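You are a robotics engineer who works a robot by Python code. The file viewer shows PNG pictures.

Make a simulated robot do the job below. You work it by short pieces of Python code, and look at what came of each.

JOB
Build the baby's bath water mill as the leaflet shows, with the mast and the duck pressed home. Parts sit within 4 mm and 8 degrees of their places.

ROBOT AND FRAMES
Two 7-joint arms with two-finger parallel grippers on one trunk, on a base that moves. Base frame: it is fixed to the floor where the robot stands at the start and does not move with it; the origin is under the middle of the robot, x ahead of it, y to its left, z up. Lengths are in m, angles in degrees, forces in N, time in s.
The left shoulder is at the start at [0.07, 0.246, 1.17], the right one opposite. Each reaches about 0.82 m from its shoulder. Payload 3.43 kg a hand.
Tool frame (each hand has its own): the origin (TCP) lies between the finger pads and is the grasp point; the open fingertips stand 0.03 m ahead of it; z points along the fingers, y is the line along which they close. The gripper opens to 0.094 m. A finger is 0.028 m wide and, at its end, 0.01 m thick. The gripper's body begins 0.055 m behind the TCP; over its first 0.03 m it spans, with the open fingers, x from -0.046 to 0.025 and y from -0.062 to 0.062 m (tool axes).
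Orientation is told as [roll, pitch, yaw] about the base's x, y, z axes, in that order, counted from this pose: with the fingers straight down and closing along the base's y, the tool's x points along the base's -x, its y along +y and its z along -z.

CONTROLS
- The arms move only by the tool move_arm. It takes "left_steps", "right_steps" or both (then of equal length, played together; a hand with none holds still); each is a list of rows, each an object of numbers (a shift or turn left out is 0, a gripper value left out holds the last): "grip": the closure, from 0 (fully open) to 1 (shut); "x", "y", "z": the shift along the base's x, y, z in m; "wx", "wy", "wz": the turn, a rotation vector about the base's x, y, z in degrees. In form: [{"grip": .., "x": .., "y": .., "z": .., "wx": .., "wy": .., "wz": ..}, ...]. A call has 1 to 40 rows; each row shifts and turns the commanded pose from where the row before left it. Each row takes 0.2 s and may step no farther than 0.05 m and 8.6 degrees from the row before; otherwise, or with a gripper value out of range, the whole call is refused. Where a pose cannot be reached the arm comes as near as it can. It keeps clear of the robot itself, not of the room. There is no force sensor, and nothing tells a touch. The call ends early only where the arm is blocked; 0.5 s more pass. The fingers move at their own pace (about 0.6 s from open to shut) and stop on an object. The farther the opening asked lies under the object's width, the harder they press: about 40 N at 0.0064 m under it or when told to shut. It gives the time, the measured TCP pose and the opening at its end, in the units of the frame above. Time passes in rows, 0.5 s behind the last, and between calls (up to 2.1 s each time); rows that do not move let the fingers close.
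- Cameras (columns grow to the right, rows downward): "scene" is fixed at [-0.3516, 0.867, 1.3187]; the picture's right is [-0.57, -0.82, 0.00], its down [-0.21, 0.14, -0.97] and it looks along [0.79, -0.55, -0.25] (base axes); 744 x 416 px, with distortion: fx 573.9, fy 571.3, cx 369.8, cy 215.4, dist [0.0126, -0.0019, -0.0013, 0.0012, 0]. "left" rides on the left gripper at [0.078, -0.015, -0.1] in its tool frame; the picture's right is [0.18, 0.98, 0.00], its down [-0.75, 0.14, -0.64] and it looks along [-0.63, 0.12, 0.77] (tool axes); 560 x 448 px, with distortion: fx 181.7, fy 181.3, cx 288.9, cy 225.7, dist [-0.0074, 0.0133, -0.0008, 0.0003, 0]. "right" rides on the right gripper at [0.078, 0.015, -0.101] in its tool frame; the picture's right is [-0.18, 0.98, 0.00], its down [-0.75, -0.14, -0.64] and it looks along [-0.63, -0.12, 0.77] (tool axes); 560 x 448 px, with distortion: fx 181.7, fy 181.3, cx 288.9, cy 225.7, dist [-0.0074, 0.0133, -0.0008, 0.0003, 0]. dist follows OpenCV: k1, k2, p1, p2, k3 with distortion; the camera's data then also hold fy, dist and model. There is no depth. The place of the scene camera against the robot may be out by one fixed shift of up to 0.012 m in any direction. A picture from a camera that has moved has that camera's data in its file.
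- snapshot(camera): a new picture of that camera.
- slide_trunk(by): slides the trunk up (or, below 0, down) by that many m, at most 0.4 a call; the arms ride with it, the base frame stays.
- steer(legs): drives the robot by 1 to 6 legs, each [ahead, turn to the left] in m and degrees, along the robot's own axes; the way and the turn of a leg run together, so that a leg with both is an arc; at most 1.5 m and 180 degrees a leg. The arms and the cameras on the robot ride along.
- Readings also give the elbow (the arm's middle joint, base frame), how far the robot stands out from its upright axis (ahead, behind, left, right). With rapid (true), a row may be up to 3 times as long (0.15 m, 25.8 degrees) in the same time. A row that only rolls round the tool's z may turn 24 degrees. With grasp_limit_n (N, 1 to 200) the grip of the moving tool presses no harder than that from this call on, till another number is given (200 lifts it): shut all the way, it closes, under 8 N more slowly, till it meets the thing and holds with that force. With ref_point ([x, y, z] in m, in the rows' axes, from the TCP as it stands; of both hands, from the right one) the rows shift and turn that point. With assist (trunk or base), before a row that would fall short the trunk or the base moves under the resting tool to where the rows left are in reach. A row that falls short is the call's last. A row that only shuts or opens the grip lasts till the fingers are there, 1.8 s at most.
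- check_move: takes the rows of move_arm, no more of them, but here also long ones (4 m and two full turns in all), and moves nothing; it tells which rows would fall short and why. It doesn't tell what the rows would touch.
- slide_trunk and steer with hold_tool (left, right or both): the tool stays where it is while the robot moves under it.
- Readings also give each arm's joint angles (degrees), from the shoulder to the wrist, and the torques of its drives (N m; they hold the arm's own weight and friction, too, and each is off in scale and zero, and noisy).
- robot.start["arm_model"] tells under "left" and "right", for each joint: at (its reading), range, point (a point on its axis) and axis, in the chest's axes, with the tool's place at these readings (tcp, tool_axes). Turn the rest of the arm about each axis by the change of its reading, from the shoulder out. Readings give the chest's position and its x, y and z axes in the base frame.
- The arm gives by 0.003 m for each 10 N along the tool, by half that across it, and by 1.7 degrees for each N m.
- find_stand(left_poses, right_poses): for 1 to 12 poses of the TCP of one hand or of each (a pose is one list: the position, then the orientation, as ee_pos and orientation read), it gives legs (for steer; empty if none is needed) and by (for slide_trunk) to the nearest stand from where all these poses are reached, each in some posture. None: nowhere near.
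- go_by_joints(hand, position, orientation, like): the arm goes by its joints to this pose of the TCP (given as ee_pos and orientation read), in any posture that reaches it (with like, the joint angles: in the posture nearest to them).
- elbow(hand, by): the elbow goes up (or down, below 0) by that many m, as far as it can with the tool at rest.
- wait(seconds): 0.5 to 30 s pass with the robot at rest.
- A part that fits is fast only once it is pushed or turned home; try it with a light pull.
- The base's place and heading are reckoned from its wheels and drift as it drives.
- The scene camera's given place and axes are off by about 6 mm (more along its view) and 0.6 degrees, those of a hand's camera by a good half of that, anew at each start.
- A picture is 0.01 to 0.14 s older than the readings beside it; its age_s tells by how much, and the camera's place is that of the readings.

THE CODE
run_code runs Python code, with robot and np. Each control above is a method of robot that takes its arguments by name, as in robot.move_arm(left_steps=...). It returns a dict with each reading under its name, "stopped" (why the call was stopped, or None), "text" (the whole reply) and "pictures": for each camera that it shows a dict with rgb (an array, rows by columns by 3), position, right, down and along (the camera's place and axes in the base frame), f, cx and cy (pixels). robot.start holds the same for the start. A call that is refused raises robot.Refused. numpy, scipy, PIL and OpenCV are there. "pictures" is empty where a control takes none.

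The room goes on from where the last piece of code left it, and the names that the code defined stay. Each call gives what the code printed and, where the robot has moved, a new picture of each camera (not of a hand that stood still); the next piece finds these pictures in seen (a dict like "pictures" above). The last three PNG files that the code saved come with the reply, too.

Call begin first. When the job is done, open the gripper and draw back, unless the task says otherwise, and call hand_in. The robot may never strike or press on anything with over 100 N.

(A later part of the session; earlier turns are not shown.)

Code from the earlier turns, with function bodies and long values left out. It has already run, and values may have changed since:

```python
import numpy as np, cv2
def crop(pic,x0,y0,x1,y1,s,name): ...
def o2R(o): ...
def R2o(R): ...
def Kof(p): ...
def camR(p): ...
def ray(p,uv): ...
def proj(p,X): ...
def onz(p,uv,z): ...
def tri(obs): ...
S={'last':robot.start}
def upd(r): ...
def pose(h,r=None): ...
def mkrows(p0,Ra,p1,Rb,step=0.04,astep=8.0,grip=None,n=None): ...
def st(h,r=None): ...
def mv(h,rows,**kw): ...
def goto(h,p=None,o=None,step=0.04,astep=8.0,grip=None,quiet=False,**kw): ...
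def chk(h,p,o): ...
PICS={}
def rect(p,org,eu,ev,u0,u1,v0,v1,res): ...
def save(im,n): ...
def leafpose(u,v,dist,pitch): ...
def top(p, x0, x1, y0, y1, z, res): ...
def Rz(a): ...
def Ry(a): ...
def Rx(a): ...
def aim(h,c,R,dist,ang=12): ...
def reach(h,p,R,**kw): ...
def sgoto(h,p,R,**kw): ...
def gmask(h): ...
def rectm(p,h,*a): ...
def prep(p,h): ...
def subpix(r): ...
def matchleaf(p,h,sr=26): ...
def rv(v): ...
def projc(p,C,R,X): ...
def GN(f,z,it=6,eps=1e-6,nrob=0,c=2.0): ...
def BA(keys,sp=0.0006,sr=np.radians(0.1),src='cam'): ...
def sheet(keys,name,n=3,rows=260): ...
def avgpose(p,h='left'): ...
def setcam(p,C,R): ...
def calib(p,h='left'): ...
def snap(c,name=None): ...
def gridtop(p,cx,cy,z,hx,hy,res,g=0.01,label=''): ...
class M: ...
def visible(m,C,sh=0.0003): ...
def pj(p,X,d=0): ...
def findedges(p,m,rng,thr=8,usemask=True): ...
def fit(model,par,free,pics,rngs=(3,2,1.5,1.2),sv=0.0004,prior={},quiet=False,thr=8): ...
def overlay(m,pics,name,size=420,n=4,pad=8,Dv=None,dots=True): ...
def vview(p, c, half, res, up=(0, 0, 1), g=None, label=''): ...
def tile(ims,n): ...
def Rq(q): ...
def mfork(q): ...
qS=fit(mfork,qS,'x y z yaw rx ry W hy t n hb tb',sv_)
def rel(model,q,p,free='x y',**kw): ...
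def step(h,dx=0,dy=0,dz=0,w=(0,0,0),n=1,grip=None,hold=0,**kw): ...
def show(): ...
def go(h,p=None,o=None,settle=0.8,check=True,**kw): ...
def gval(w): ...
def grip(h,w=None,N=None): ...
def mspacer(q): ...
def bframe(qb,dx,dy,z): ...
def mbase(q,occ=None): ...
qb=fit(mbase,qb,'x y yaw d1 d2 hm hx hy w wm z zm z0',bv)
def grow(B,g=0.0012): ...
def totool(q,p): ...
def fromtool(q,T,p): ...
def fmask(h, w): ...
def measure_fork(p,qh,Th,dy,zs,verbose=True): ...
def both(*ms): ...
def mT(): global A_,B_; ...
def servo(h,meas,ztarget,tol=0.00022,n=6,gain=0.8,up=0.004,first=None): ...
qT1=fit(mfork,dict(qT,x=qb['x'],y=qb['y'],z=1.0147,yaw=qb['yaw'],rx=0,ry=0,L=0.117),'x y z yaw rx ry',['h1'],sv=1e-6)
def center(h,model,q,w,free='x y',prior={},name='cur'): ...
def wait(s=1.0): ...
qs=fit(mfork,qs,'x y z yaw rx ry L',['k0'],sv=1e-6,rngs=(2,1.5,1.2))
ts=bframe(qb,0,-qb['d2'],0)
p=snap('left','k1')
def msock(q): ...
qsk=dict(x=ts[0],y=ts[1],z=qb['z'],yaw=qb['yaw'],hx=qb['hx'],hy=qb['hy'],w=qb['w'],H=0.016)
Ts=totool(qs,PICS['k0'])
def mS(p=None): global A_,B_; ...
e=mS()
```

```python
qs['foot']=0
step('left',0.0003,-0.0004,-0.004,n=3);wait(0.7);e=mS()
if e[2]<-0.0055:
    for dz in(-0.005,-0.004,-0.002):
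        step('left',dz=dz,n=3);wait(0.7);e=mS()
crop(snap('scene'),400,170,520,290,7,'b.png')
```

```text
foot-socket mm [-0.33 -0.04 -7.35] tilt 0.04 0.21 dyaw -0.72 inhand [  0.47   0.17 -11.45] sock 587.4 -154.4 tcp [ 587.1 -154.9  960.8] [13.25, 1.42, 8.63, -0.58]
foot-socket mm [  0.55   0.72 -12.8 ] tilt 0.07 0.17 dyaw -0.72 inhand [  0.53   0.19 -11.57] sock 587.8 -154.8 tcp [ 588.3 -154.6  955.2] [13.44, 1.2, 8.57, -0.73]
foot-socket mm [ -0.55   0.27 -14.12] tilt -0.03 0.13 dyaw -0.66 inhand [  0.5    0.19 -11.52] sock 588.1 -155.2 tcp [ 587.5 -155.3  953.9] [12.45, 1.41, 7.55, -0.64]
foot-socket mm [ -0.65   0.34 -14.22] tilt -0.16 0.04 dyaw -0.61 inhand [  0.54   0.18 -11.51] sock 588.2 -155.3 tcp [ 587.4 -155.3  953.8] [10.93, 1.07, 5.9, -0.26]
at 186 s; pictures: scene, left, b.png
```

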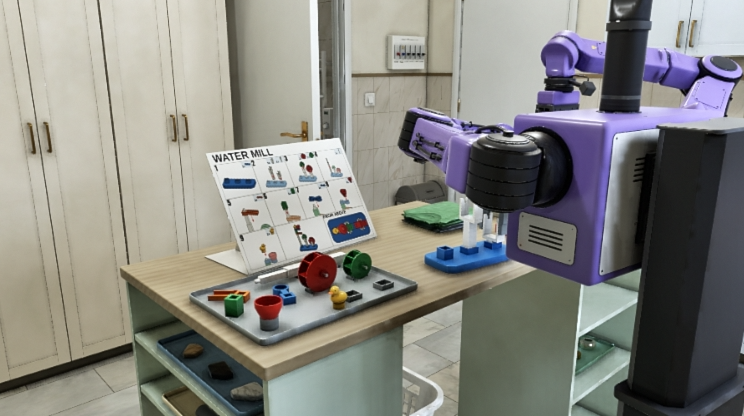

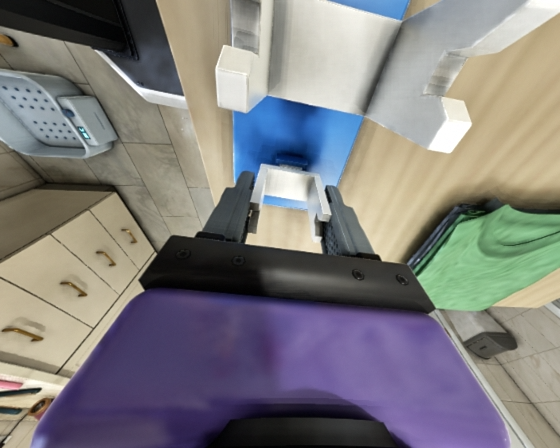

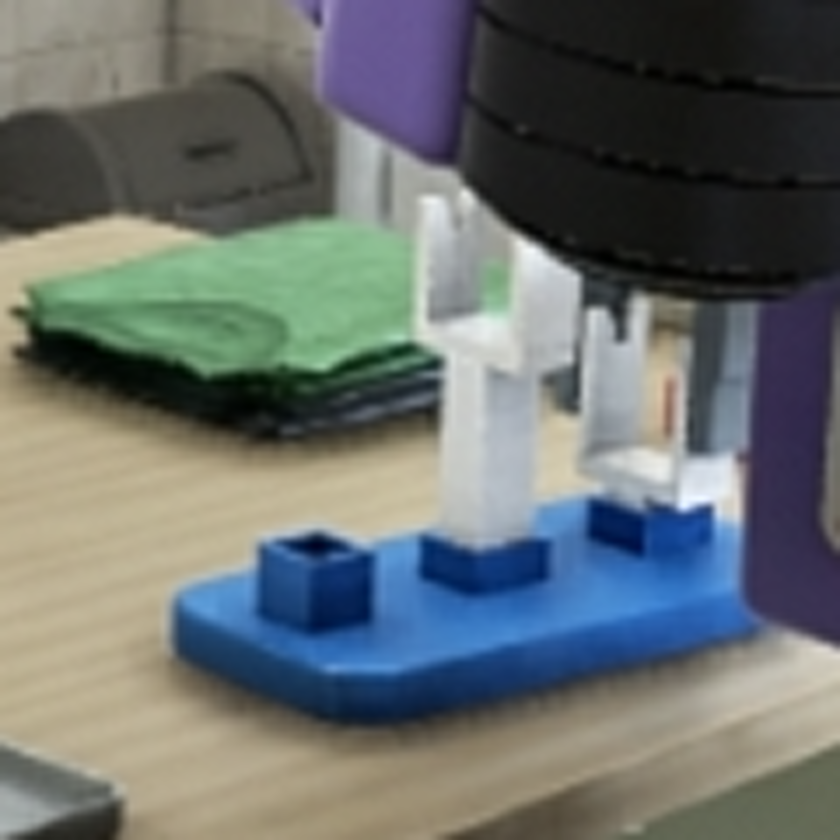

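```python
step('left',dz=0.003,n=2);wait(0.5)
grip('left',0.072)
step('left',dz=0.125,n=7);wait(0.6);st('left')
p=snap('left','k2');p['mask']=fmask('left',0.072)
def mwheel(q):
    m=M((q['x'],q['y'],q['z']),Rq(q));R=q['R'];h=q['h'];t=q['t']
    for s in(-1,1):
        m.circ((s*h,0,0),R,0,40);m.circ((s*(h-t),0,0),R,0,40)
        for sy in(-1,1): m.seg((s*0.019,sy*q['ra'],0),(s*q['a'],sy*q['ra'],0),4)
        m.seg((s*q['a'],-q['ra'],0),(s*q['a'],q['ra'],0),2,0.3)
    for k in range(12):
        a=k*15;c=np.cos(np.radians(7.5))*R;sn=np.sin(np.radians(7.5))*R
        m.B.append((m.o,m.R@Rx(a),np.array([-h,-c,-sn-0.0004]),np.array([h,c,sn+0.0004])))
    m.B+=q.get('occ',[])
    return m.done()
qR=dict(x=0.629,y=0.324,z=0.906,yaw=7.6,R=0.041,h=0.015,t=0.002,a=0.031,ra=0.0025)
rvw=['s2','s3','s4','u7','g0','g3']
qR=fit(mwheel,qR,'x y z R',rvw,rngs=(4,3,2));qR=fit(mwheel,qR,'x y z yaw ry R h a ra'.replace(' ry',''),rvw)
overlay(mwheel(qR),rvw,'a.png',size=450,n=3,Dv=fit.D)
qW=dict(qR,x=0.644,y=0.214,z=0.896,R=0.03)
gvw=['s2','s3','u4','u6','g0','g1']
qW=fit(mwheel,qW,'x y z R',gvw,rngs=(4,3,2));qW=fit(mwheel,qW,'x y z yaw R h a ra',gvw)
overlay(mwheel(qW),gvw,'b.png',size=450,n=3,Dv=fit.D)
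```

```text
left width 0.0717
left t 190.7 pos [0.5857, -0.157, 1.0794] ori [0.2, 0.0, -91.6] w 0.0717 q [109.0, -11.3, 85.1, 64.9, -34.3, -109.7, 19.1] chest [0.1411, -0.0006, 1.169]
n [100, 84, 109, 114, 83, 81] med px 0.24 view shift max 0.53
  x 630.62±0.18, y 322.18±0.17, z 904.25±0.33, R 39.49±0.08
n [93, 77, 107, 94, 76, 78] med px 0.19 view shift max 0.55
  x 630.53±0.21, y 322.32±0.18, z 904.54±0.48, yaw 7.57±0.05, R 39.47±0.09, h 14.96±0.04, a 31.03±0.12, ra 3.04±0.05
n [82, 114, 108, 102, 106, 72] med px 0.29 view shift max 0.69
  x 645.38±0.19, y 213.10±0.21, z 894.19±0.35, R 29.58±0.07
n [80, 102, 100, 93, 103, 61] med px 0.23 view shift max 0.77
  x 645.18±0.21, y 213.26±0.24, z 895.27±0.47, yaw 7.63±0.07, R 29.52±0.07, h 14.93±0.03, a 30.91±0.14, ra 2.07±0.07
at 191 s; pictures: scene, left, a.png, b.png
```

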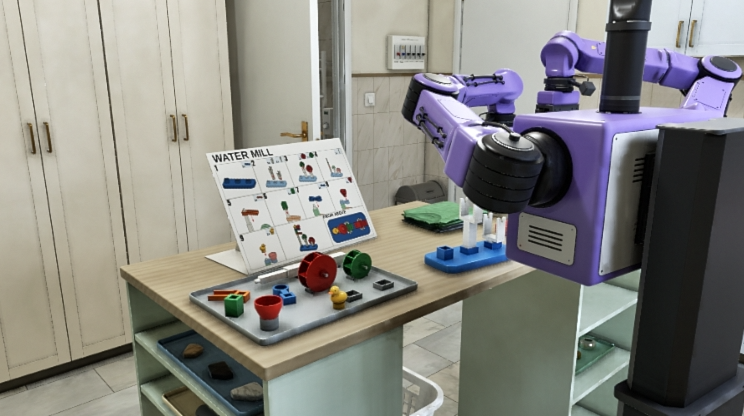

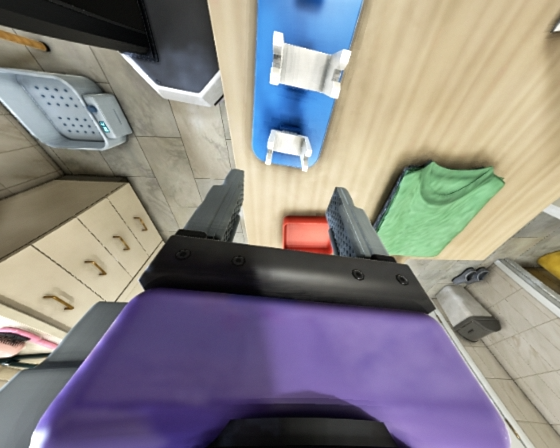

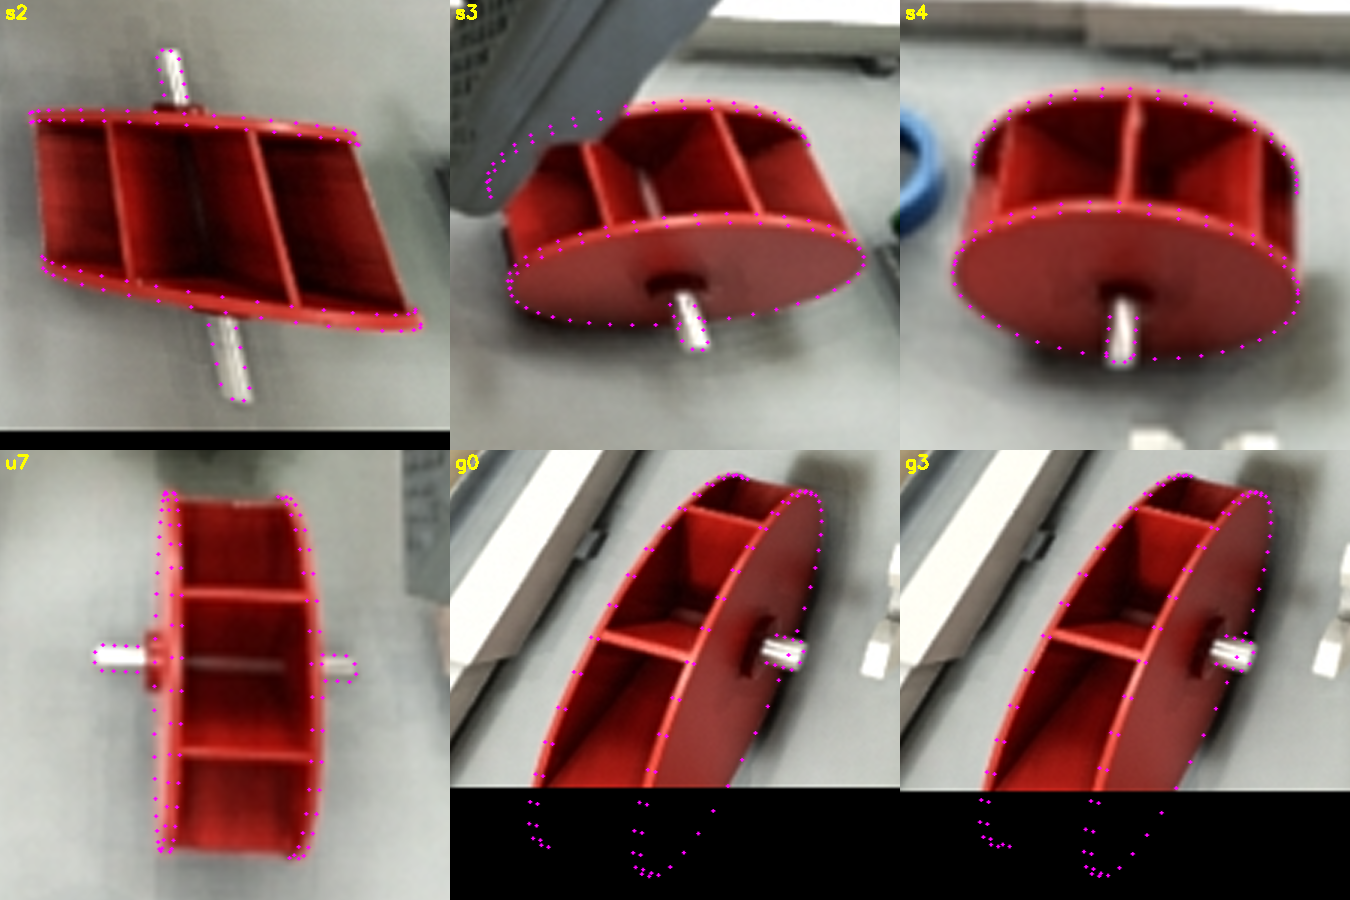

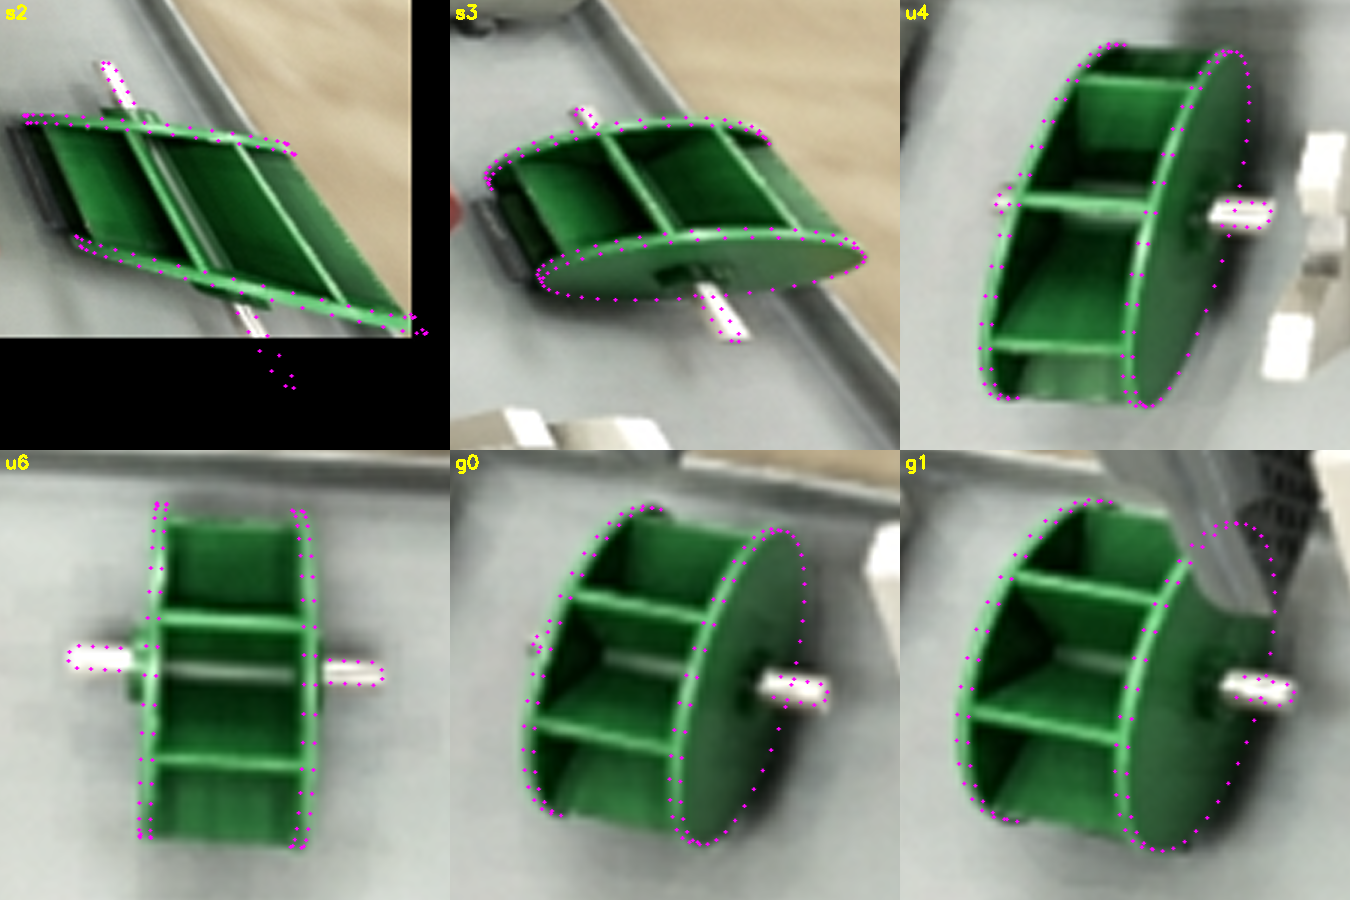

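```python
qS1=fit(mfork,dict(qS,x=ts[0],y=ts[1],z=0.9645,yaw=qb['yaw'],rx=0,ry=0,L=0.066),'x y z yaw',['k2'],sv=1e-6)
qT1=fit(mfork,qT1,'x y z yaw',['h1','k1','k2'])
qR['R']=0.0396;qW['R']=0.0296
go('left',[qR['x'],qR['y'],1.08],[0,0,-82.4],grip=gval(0.056),settle=0.5)
go('left',[qR['x'],qR['y'],0.99],[0,0,-82.4],step=0.025)
d,a=center('left',mwheel,qR,0.056)
step('left',d[0],d[1],d[2]+0.044,n=5);wait(0.8)
d,a=center('left',mwheel,qR,0.056,'x y z yaw',prior=dict(z=0.0005))
overlay(mwheel(a),['cur'],'a.png',size=700,pad=30)
```

```text
n [87] med px 0.16 view shift max 0.00
  x 587.12±0.08, y -155.86±0.19, z 964.23±0.64, yaw -1.62±0.24
n [88, 53, 74] med px 0.20 view shift max 0.32
  x 588.96±0.23, y -75.91±0.24, z 1015.20±0.29, yaw -1.15±0.06
left t 194.4 pos [0.6304, 0.3251, 1.0761] ori [-0.1, 0.3, -82.4] w 0.0556 q [109.2, 65.6, 82.5, 102.2, -38.3, -121.8, -3.7] chest [0.1405, 0.0007, 1.1706]
left t 196.5 pos [0.6314, 0.3219, 0.9921] ori [-0.1, 0.2, -82.4] w 0.0556 q [100.8, 67.1, 79.1, 105.2, -52.2, -107.0, -10.7] chest [0.1405, 0.0005, 1.1706]
part-tcp mm [  0.04   0.68 -87.05] tcp [631.2 321.9 991.6] ori [ -0.12   0.23 -82.39] yaw 7.57
part-tcp mm [ -0.25   0.45 -44.7 ] tcp [631.3 322.  949.6] ori [ -0.07   0.24 -82.41] yaw 7.41
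at 199 s; pictures: scene, left, a.png
```

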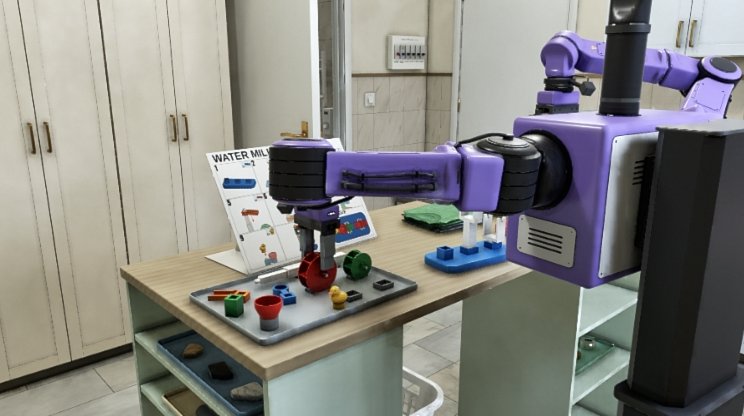

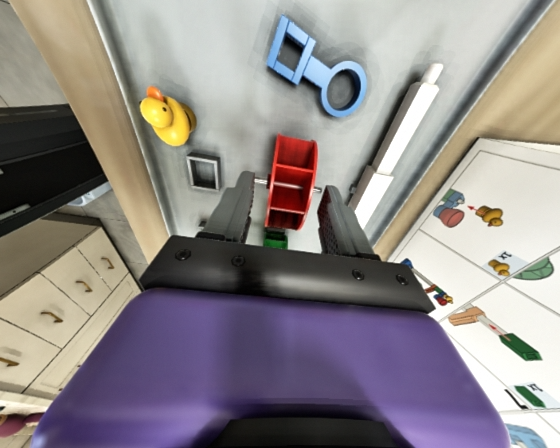

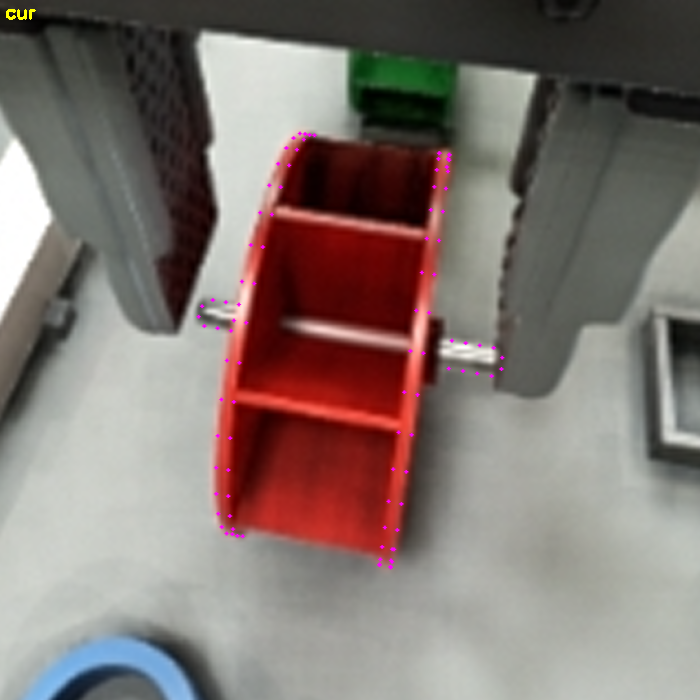

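```python
grip('left',None,20)
d,a=center('left',mwheel,qR,0.034,'x y z yaw ry',prior=dict(z=0.0005));print(a['ry'])
Tw=totool(a,PICS['cur'])
step('left',dz=0.015,n=4);step('left',dz=0.05,n=3);wait(0.7)
p=snap('left','w0');p['mask']=fmask('left',0.034)
a=fit(mwheel,fromtool(qR,Tw,p),'x y z yaw ry',['w0'],sv=1e-6,prior=dict(z=0.001));print(totool(a,p)[0],Tw[0])
overlay(mwheel(a),['w0'],'a.png',size=700,pad=30)
```

```text
left width 0.0291
Traceback (most recent call last):
  File "code45", line 3, in <module>
    d,a=center('left',mwheel,qR,0.034,'x y z yaw ry',prior=dict(z=0.0005));print(a['ry'])
        ~~~~~~^^^^^^^^^^^^^^^^^^^^^^^^^^^^^^^^^^^^^^^^^^^^^^^^^^^^^^^^^^^^
  File "code37", line 7, in center
    a=fit(model,q,free,[p],sv=1e-6,prior=prior,quiet=True);d=np.array([a['x'],a['y'],a['z']])-t
  File "code21", line 70, in fit
    z,r,cov=GN(f,np.r_[np.array([par[k] for k in free])/sc,Dv.ravel()],it=3,nrob=no,c=1.2)
                                 ~~~^^^
KeyError: 'ry'
at 201 s; pictures: scene, left
```

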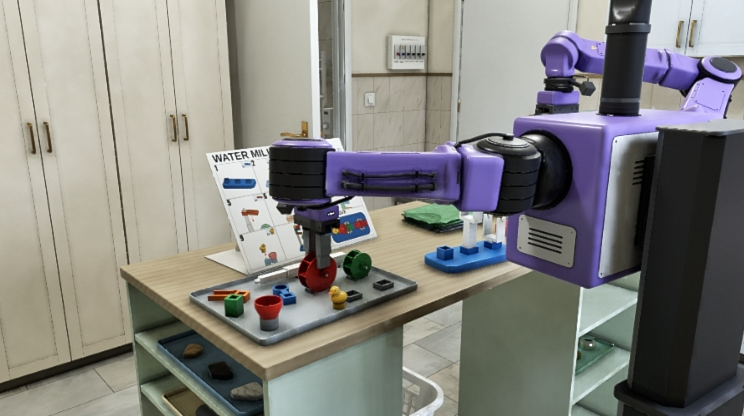

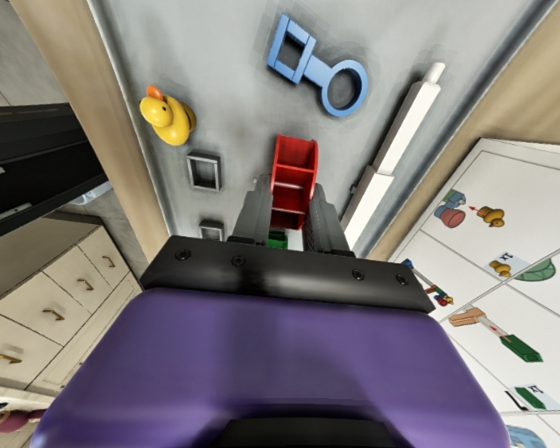

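```python
qR.update(rx=0,ry=0,ra=0.0025);qW.update(rx=0,ry=0)
d,a=center('left',mwheel,qR,0.031,'x y z yaw',prior=dict(z=0.0005))
Tw=totool(a,PICS['cur'])
step('left',dz=0.015,n=4);step('left',dz=0.15,n=5);wait(0.7)
p=snap('left','w0');p['mask']=fmask('left',0.031)
a=fit(mwheel,fromtool(qR,Tw,p),'x y z yaw',['w0'],sv=1e-6,prior=dict(z=0.001));print(totool(a,p)[0],Tw[0])
go('left',[qS1['x'],qS1['y']+0.0005,1.115],[0,0,-91.4],settle=0.5)
go('left',[qS1['x'],qS1['y']+0.0005,1.06],[0,0,-91.4],step=0.02)
p=snap('left','w1');p['mask']=fmask('left',0.031)
a=fit(mwheel,fromtool(qR,Tw,p),'x y z yaw',['w1'],sv=1e-6,prior=dict(z=0.001));print(totool(a,p)[0],Tw[0])
b=fit(mfork,qT1,'x y',['w1'],sv=1e-6)
overlay(both(mwheel(a),mfork(qS1),mfork(b)),['w1'],'a.png',size=1000,pad=10)
```

```text
part-tcp mm [ -2.01   0.42 -44.66] tcp [632.5 322.  949.5] ori [ -0.33  -0.01 -82.35] yaw 7.85
n [29] med px 0.11 view shift max 0.00
  x 629.34±0.14, y 323.28±0.19, z 1070.33±0.34, yaw 7.91±0.19
[ 0.0004 -0.0015  0.0449] [ 0.0007 -0.0017  0.0447]
left t 207.9 pos [0.5861, -0.1584, 1.1141] ori [0.2, 0.0, -91.3] w 0.0291 q [114.7, -12.8, 84.1, 60.9, -27.0, -112.4, 18.3] chest [0.1408, -0.0006, 1.1648]
left t 209.7 pos [0.5877, -0.154, 1.0601] ori [0.2, 0.0, -91.3] w 0.0291 q [109.9, -10.9, 81.5, 66.4, -34.3, -105.2, 17.0] chest [0.1408, -0.0003, 1.1643]
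n [29] med px 0.23 view shift max 0.00
  x 586.56±0.13, y -153.51±0.20, z 1014.99±0.34, yaw -1.02±0.21
[ 0.0006 -0.0016  0.0447] [ 0.0007 -0.0017  0.0447]
n [60] med px 0.22 view shift max 0.00
  x 589.58±0.06, y -75.55±0.04
at 210 s; pictures: scene, left, a.png
```

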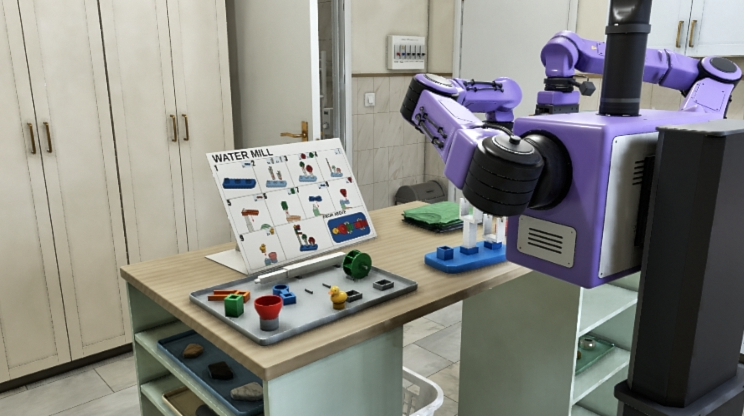

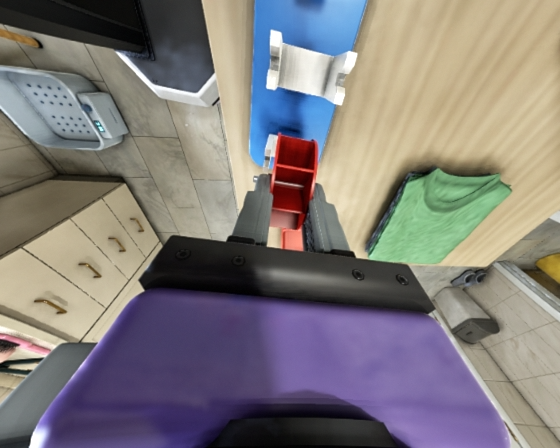

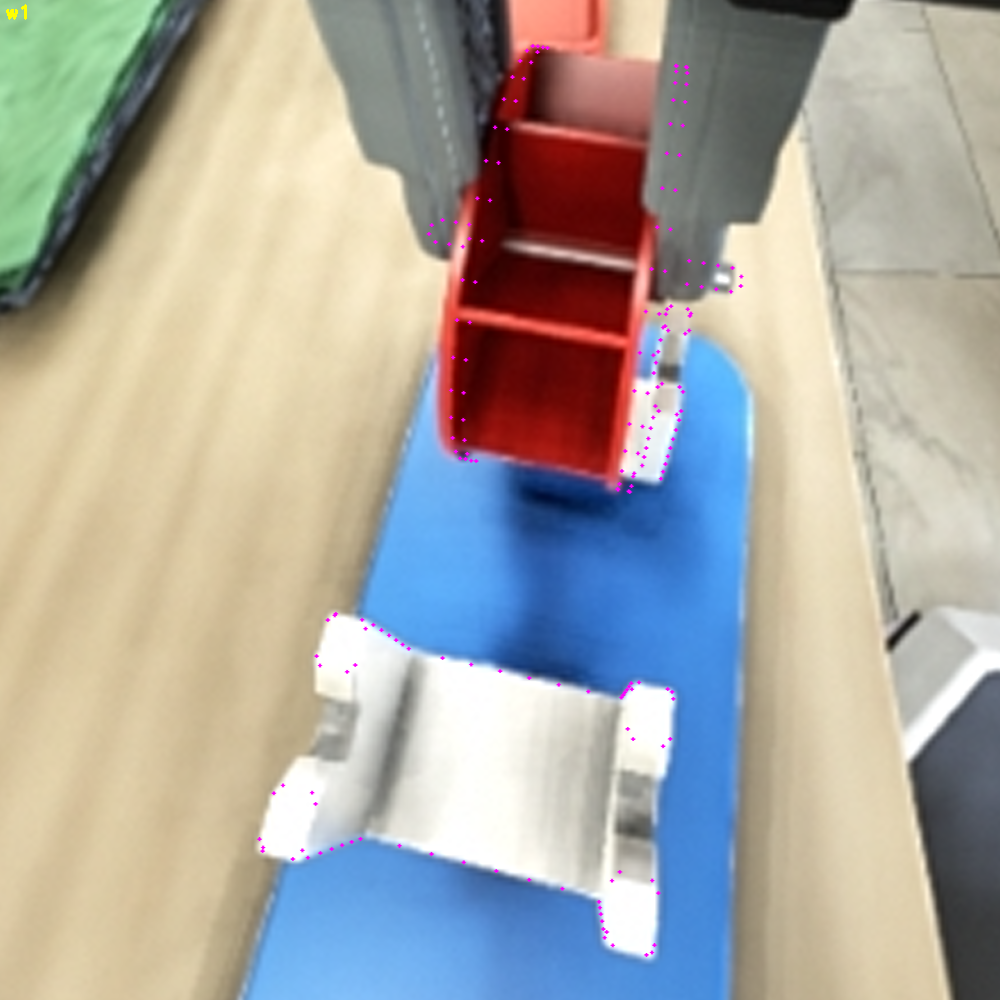

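```python
def truetcp(model,qref,w,name='cur',occ=None):
    p=snap('left',name);p['mask']=fmask('left',w)
    b=fit(model,dict(qref,occ=occ or []),'x y',[p],sv=1e-6,quiet=True)
    t=p['toolf'][0]-[b['x']-qref['x'],b['y']-qref['y'],0]
    print('tcp true',np.round(t*1000,1),'read',np.round(p['toolf'][0]*1000,1),R2o(p['toolf'][1]).round(2),S['last']['left_joint torques'][:4]);return t
tg=np.array([qS1['x']-0.0002,qS1['y']-0.0001,0])
t=truetcp(mfork,qT1,0.031)
step('left',tg[0]-t[0],tg[1]-t[1],1.02-t[2],n=6);wait(0.7)
t=truetcp(mfork,qT1,0.031)
step('left',0.6*(tg[0]-t[0]),0.6*(tg[1]-t[1]),1.007-t[2],n=5);wait(0.7)
t=truetcp(mfork,qT1,0.031)
step('left',0,0,1.002-t[2],n=3);wait(0.7)
t=truetcp(mfork,qT1,0.031)
crop(PICS['cur']['rgb'][::-1,::-1],210,200,340,340,7,'a.png')
crop(snap('scene'),400,170,520,290,7,'b.png')
```

```text
tcp true [ 587.4 -154.5 1059.7] read [ 588.  -154.1 1059.7] [  0.22   0.02 -91.33] [13.14, 3.68, 7.73, -1.95]
tcp true [ 587.4 -155.2 1020.4] read [ 587.  -154.2 1020.4] [  0.24   0.   -91.33] [13.8, 2.99, 8.64, -1.68]
tcp true [ 586.8 -156.1 1006.4] read [ 587.8 -155.7 1006.4] [  0.24   0.02 -91.3 ] [13.08, 3.32, 8.35, -1.87]
tcp true [ 586.3 -155.8 1001.3] read [ 587.  -154.8 1001.3] [  0.19  -0.01 -91.25] [13.23, 2.6, 8.28, -1.95]
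at 216 s; pictures: scene, left, a.png, b.png
```

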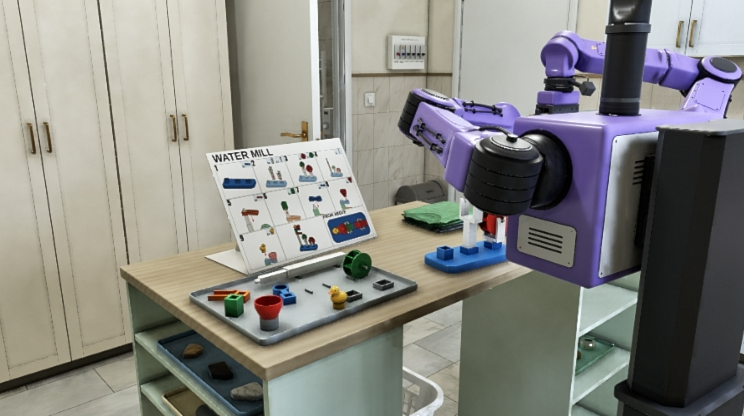

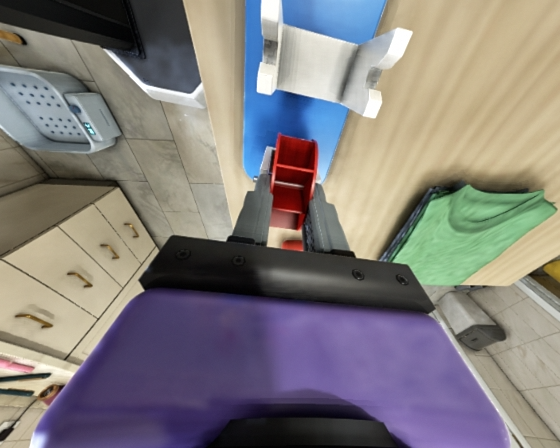

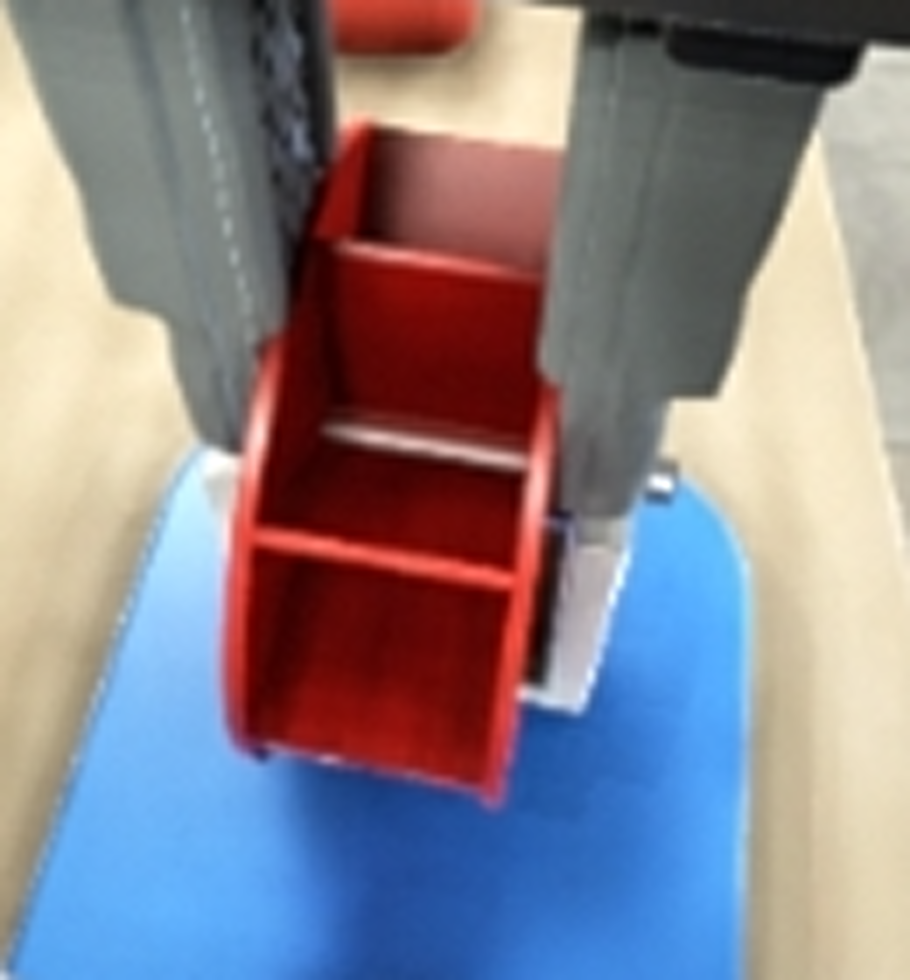

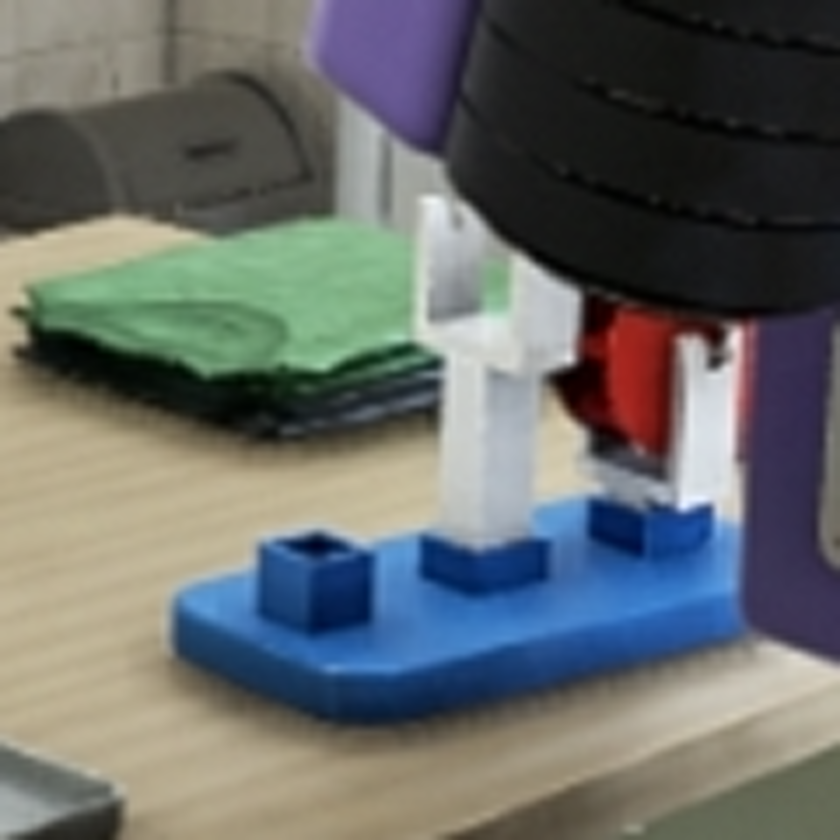

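```python
step('left',0.0004,0,-0.002,n=2);wait(0.7);t=truetcp(mfork,qT1,0.031)
step('left',0,0,-0.0012,n=2);wait(0.7);t=truetcp(mfork,qT1,0.031)
grip('left',0.056)
p=snap('left','w2');p['mask']=fmask('left',0.056)
a=fit(mwheel,dict(qR,x=qS1['x'],y=qS1['y'],z=0.954,yaw=-1.3),'x y z yaw',['w2'],sv=1e-6)
step('left',dz=0.085,n=6);wait(0.7)
p=snap('left','w3');p['mask']=fmask('left',0.056)
a=fit(mwheel,a,'x y z yaw',['w2','w3'])
overlay(both(mwheel(a),mfork(qS1)),['w2','w3'],'a.png',size=700,pad=10)
```

```text
tcp true [ 587.1 -155.5  999.7] read [ 587.1 -154.2  999.7] [  0.25   0.   -91.28] [13.07, 2.56, 8.76, -1.34]
tcp true [ 587.2 -155.9 1000.1] read [ 587.6 -154.8 1000.1] [  0.23   0.01 -91.32] [13.16, 2.7, 8.33, -1.45]
left width 0.0562
n [89] med px 0.18 view shift max 0.00
  x 587.67±0.05, y -154.75±0.13, z 954.60±0.24, yaw -1.16±0.09
n [89, 102] med px 0.21 view shift max 0.31
  x 587.48±0.29, y -155.11±0.31, z 954.75±0.39, yaw -1.12±0.07
at 222 s; pictures: scene, left, a.png
```

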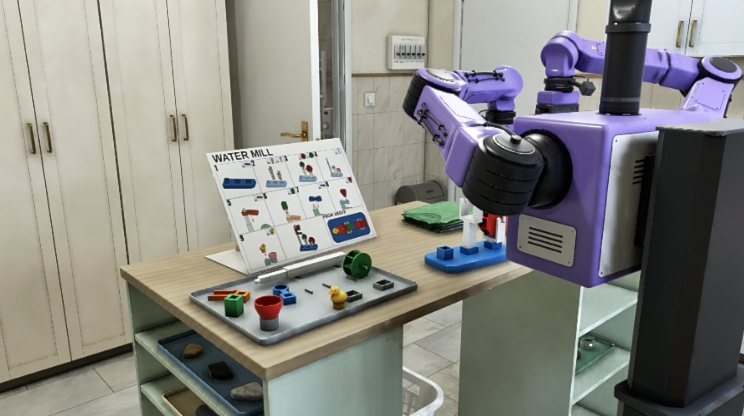

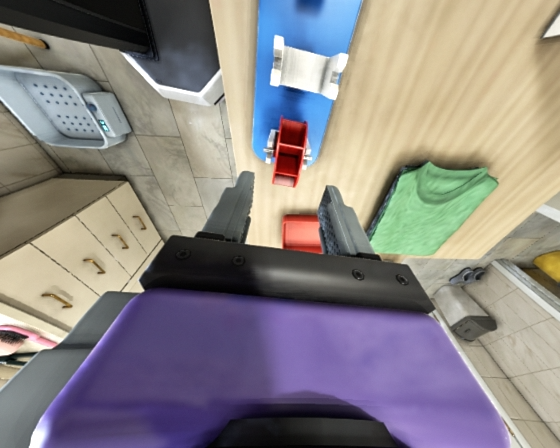

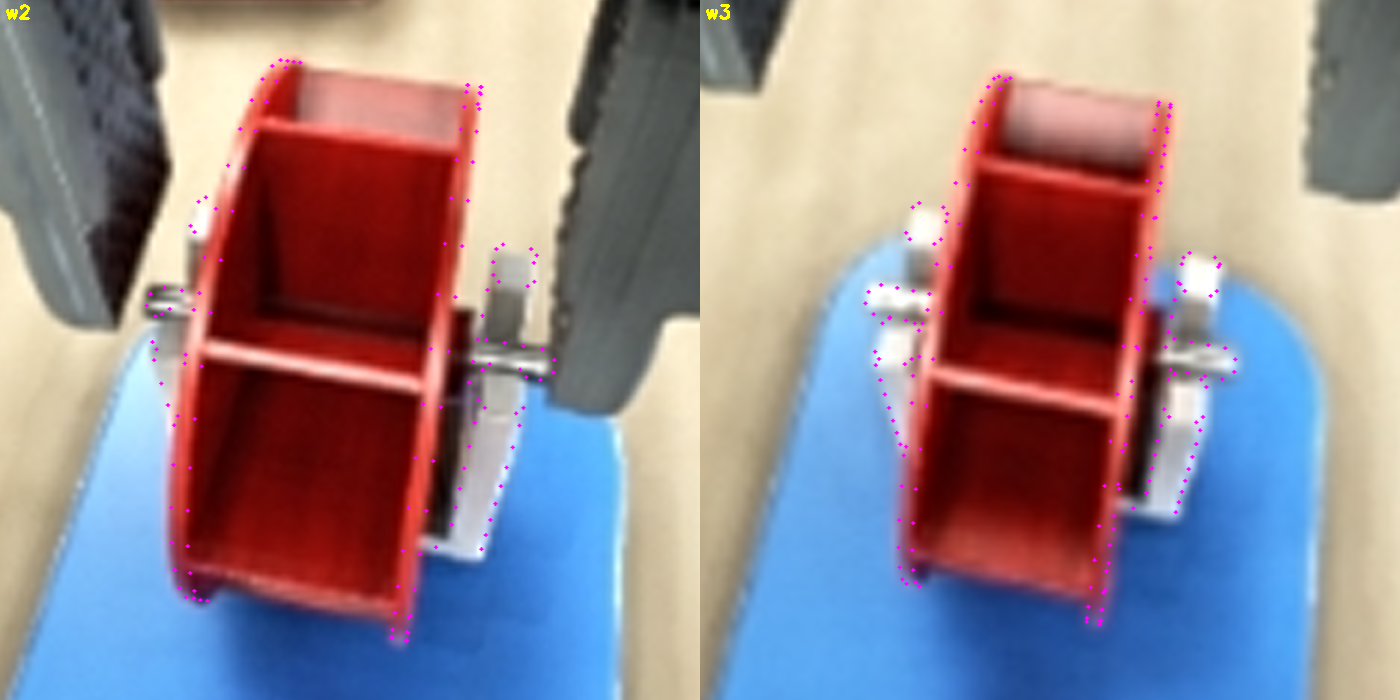

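```python
qR1=a
go('left',[qW['x'],qW['y'],1.085],[0,0,-82.4],settle=0.5)
go('left',[qW['x'],qW['y'],0.98],[0,0,-82.4],step=0.025)
d,a=center('left',mwheel,qW,0.056)
step('left',d[0],d[1],d[2]+0.0412,n=5);wait(0.8)
d,a=center('left',mwheel,qW,0.056,'x y z yaw',prior=dict(z=0.0005))
overlay(mwheel(a),['cur'],'a.png',size=700,pad=30)
```

```text
left t 225.4 pos [0.6444, 0.2132, 1.0851] ori [-0.1, -0.3, -82.5] w 0.0562 q [114.3, 49.2, 77.7, 99.6, -35.4, -114.4, 4.5] chest [0.14, 0.0001, 1.1641]
left t 227.6 pos [0.6466, 0.2124, 0.9789] ori [0.2, 0.2, -82.5] w 0.0562 q [100.4, 50.8, 77.7, 102.9, -53.0, -102.0, 0.3] chest [0.1402, 0.0006, 1.1677]
part-tcp mm [ -0.38   0.04 -83.99] tcp [646.9 213.4 979.3] ori [  0.2    0.14 -82.47] yaw 7.63
part-tcp mm [  0.02   0.65 -41.59] tcp [645.1 212.4 937.1] ori [  0.16   0.21 -82.53] yaw 7.36
at 230 s; pictures: scene, left, a.png
```

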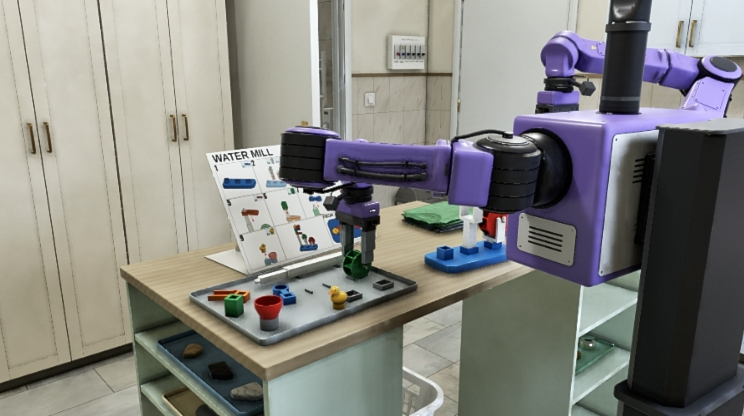

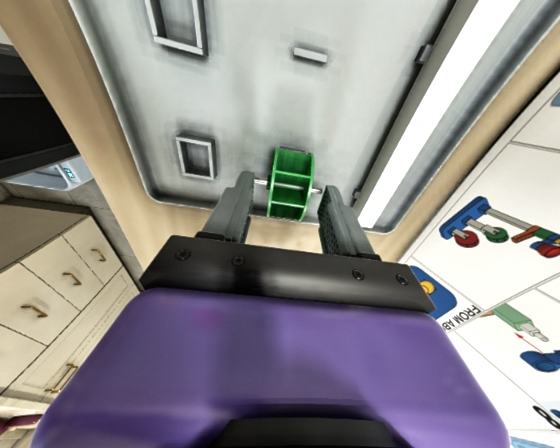

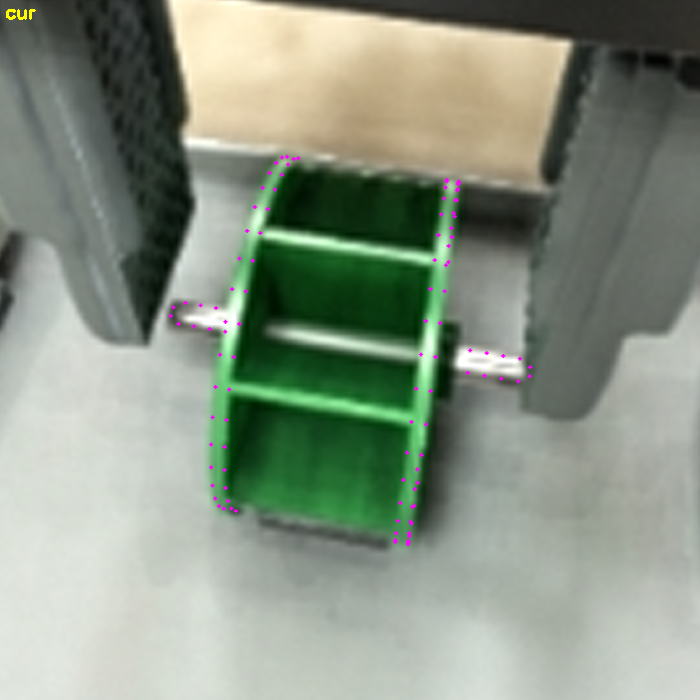

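```python
grip('left',None,20)
step('left',dz=0.015,n=4);step('left',dz=0.16,n=5);wait(0.5)
go('left',[qT1['x'],qT1['y'],1.11],[0,0,-91.2],settle=0.7)
ms=bframe(qb,0,qb['d1'],qb['zm'])
qms=dict(x=ms[0],y=ms[1],z=ms[2],yaw=qb['yaw'],hx=qb['hm'],hy=qb['hm'],w=qb['wm'],H=0.026)
tg=np.array([qT1['x']-0.0003,qT1['y']+0.0003-0.0006,0])
t=truetcp(msock,qms,0.031)
step('left',tg[0]-t[0],tg[1]-t[1],1.068-t[2],n=6);wait(0.7)
t=truetcp(msock,qms,0.031)
step('left',0.6*(tg[0]-t[0]),0.6*(tg[1]-t[1]),1.056-t[2],n=5);wait(0.7)
t=truetcp(msock,qms,0.031)
step('left',0,0,1.050-t[2],n=3);wait(0.7)
t=truetcp(msock,qms,0.031);print(tg)
crop(PICS['cur']['rgb'][::-1,::-1],210,200,340,340,7,'a.png')
crop(snap('scene'),400,170,520,290,7,'b.png')
```

```text
left width 0.0293
left t 238.9 pos [0.5896, -0.0769, 1.109] ori [0.2, -0.2, -91.2] w 0.0293 q [115.7, 4.4, 82.2, 81.2, -29.8, -107.5, 17.7] chest [0.1414, -0.0004, 1.1703]
tcp true [ 589.3  -76.5 1108.7] read [ 589.5  -77.  1108.7] [  0.22  -0.14 -91.25] [12.97, 3.45, 8.6, -2.66]
tcp true [ 589.3  -74.7 1068.2] read [ 589.4  -74.9 1068.2] [  0.26  -0.14 -91.2 ] [13.28, 2.6, 9.19, -2.12]
tcp true [ 588.6  -75.8 1056.6] read [ 588.8  -75.9 1056.6] [  0.21  -0.14 -91.22] [13.46, 2.86, 9.15, -1.92]
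tcp true [ 588.6  -75.6 1050.6] read [ 588.2  -75.8 1050.6] [  0.22  -0.12 -91.22] [13.2, 2.1, 9.05, -2.0]
[ 0.5887 -0.0762  0.    ]
at 245 s; pictures: scene, left, a.png, b.png
```

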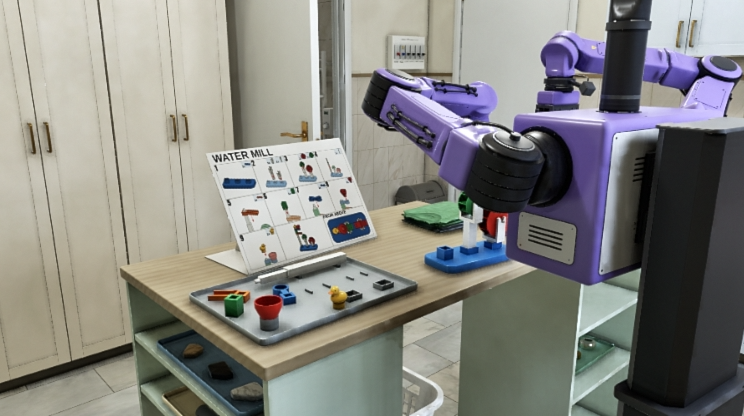

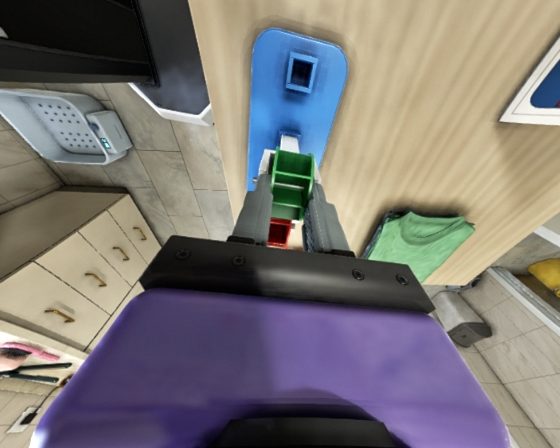

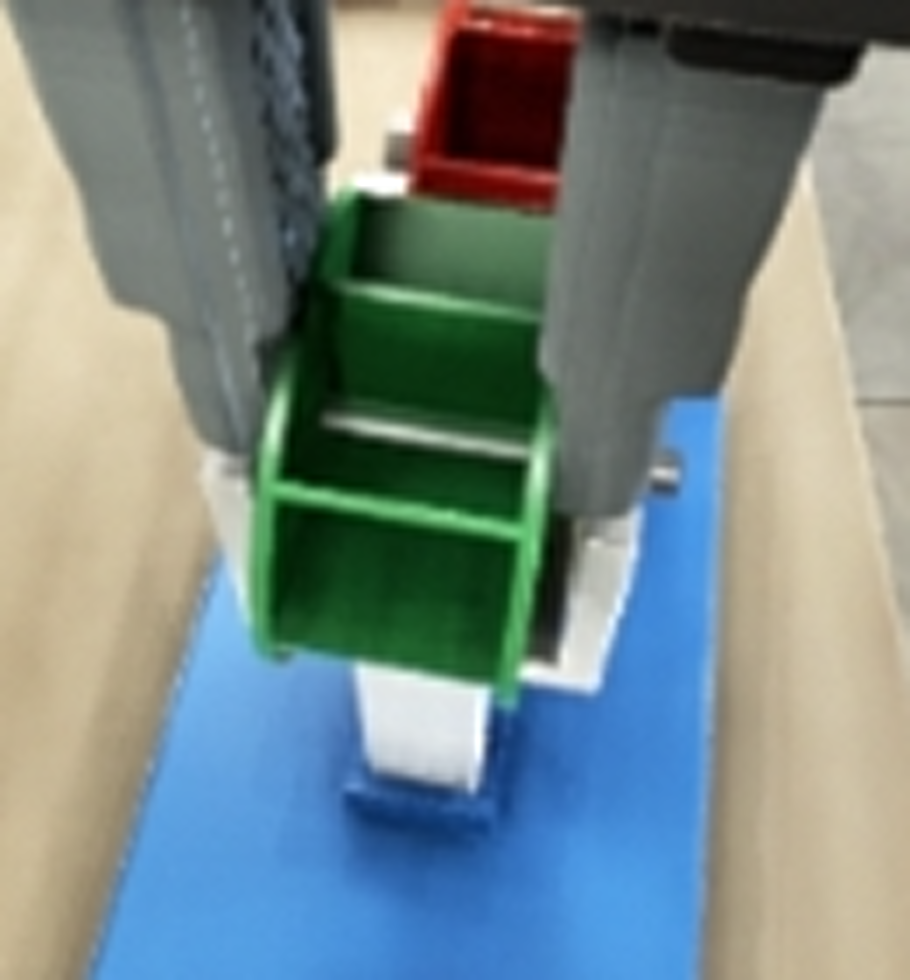

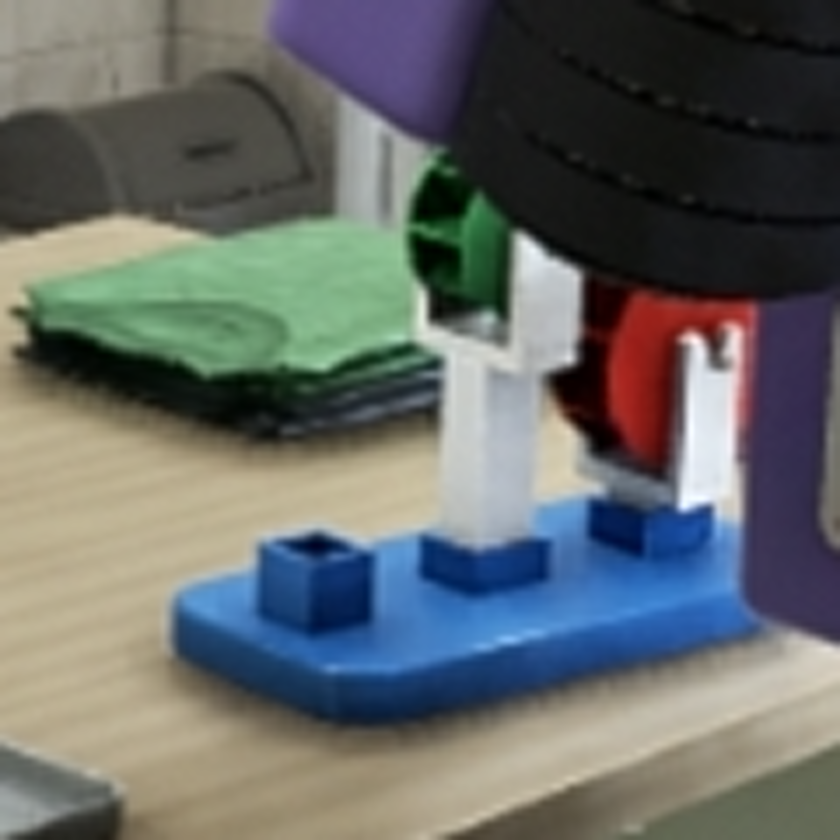

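```python
step('left',0,-0.0003,-0.0028,n=2);wait(0.7);t=truetcp(msock,qms,0.031)
grip('left',0.056)
p=snap('left','w4');p['mask']=fmask('left',0.056)
step('left',dz=0.06,n=5);wait(0.7)
p=snap('left','w5');p['mask']=fmask('left',0.056)
qW1=fit(mwheel,dict(qW,x=qT1['x'],y=qT1['y'],z=1.005,yaw=-1.3),'x y z yaw',['w4','w5'])
overlay(both(mwheel(qW1),mfork(qT1)),['w4','w5'],'a.png',size=700,pad=10)
save(np.vstack([gridtop(PICS[k],0.725,0.31,0.884,0.03,0.15,0.00018,label=k) for k in['s1','s2','u6','u7']]),'b.png')
```

```text
tcp true [ 587.8  -75.4 1047.8] read [ 588.1  -75.7 1047.8] [  0.25  -0.12 -91.22] [12.99, 2.22, 8.71, -1.91]
left width 0.0562
n [105, 97] med px 0.18 view shift max 0.26
  x 588.54±0.28, y -75.56±0.31, z 1007.09±0.39, yaw -1.29±0.08
at 250 s; pictures: scene, left, a.png, b.png
```

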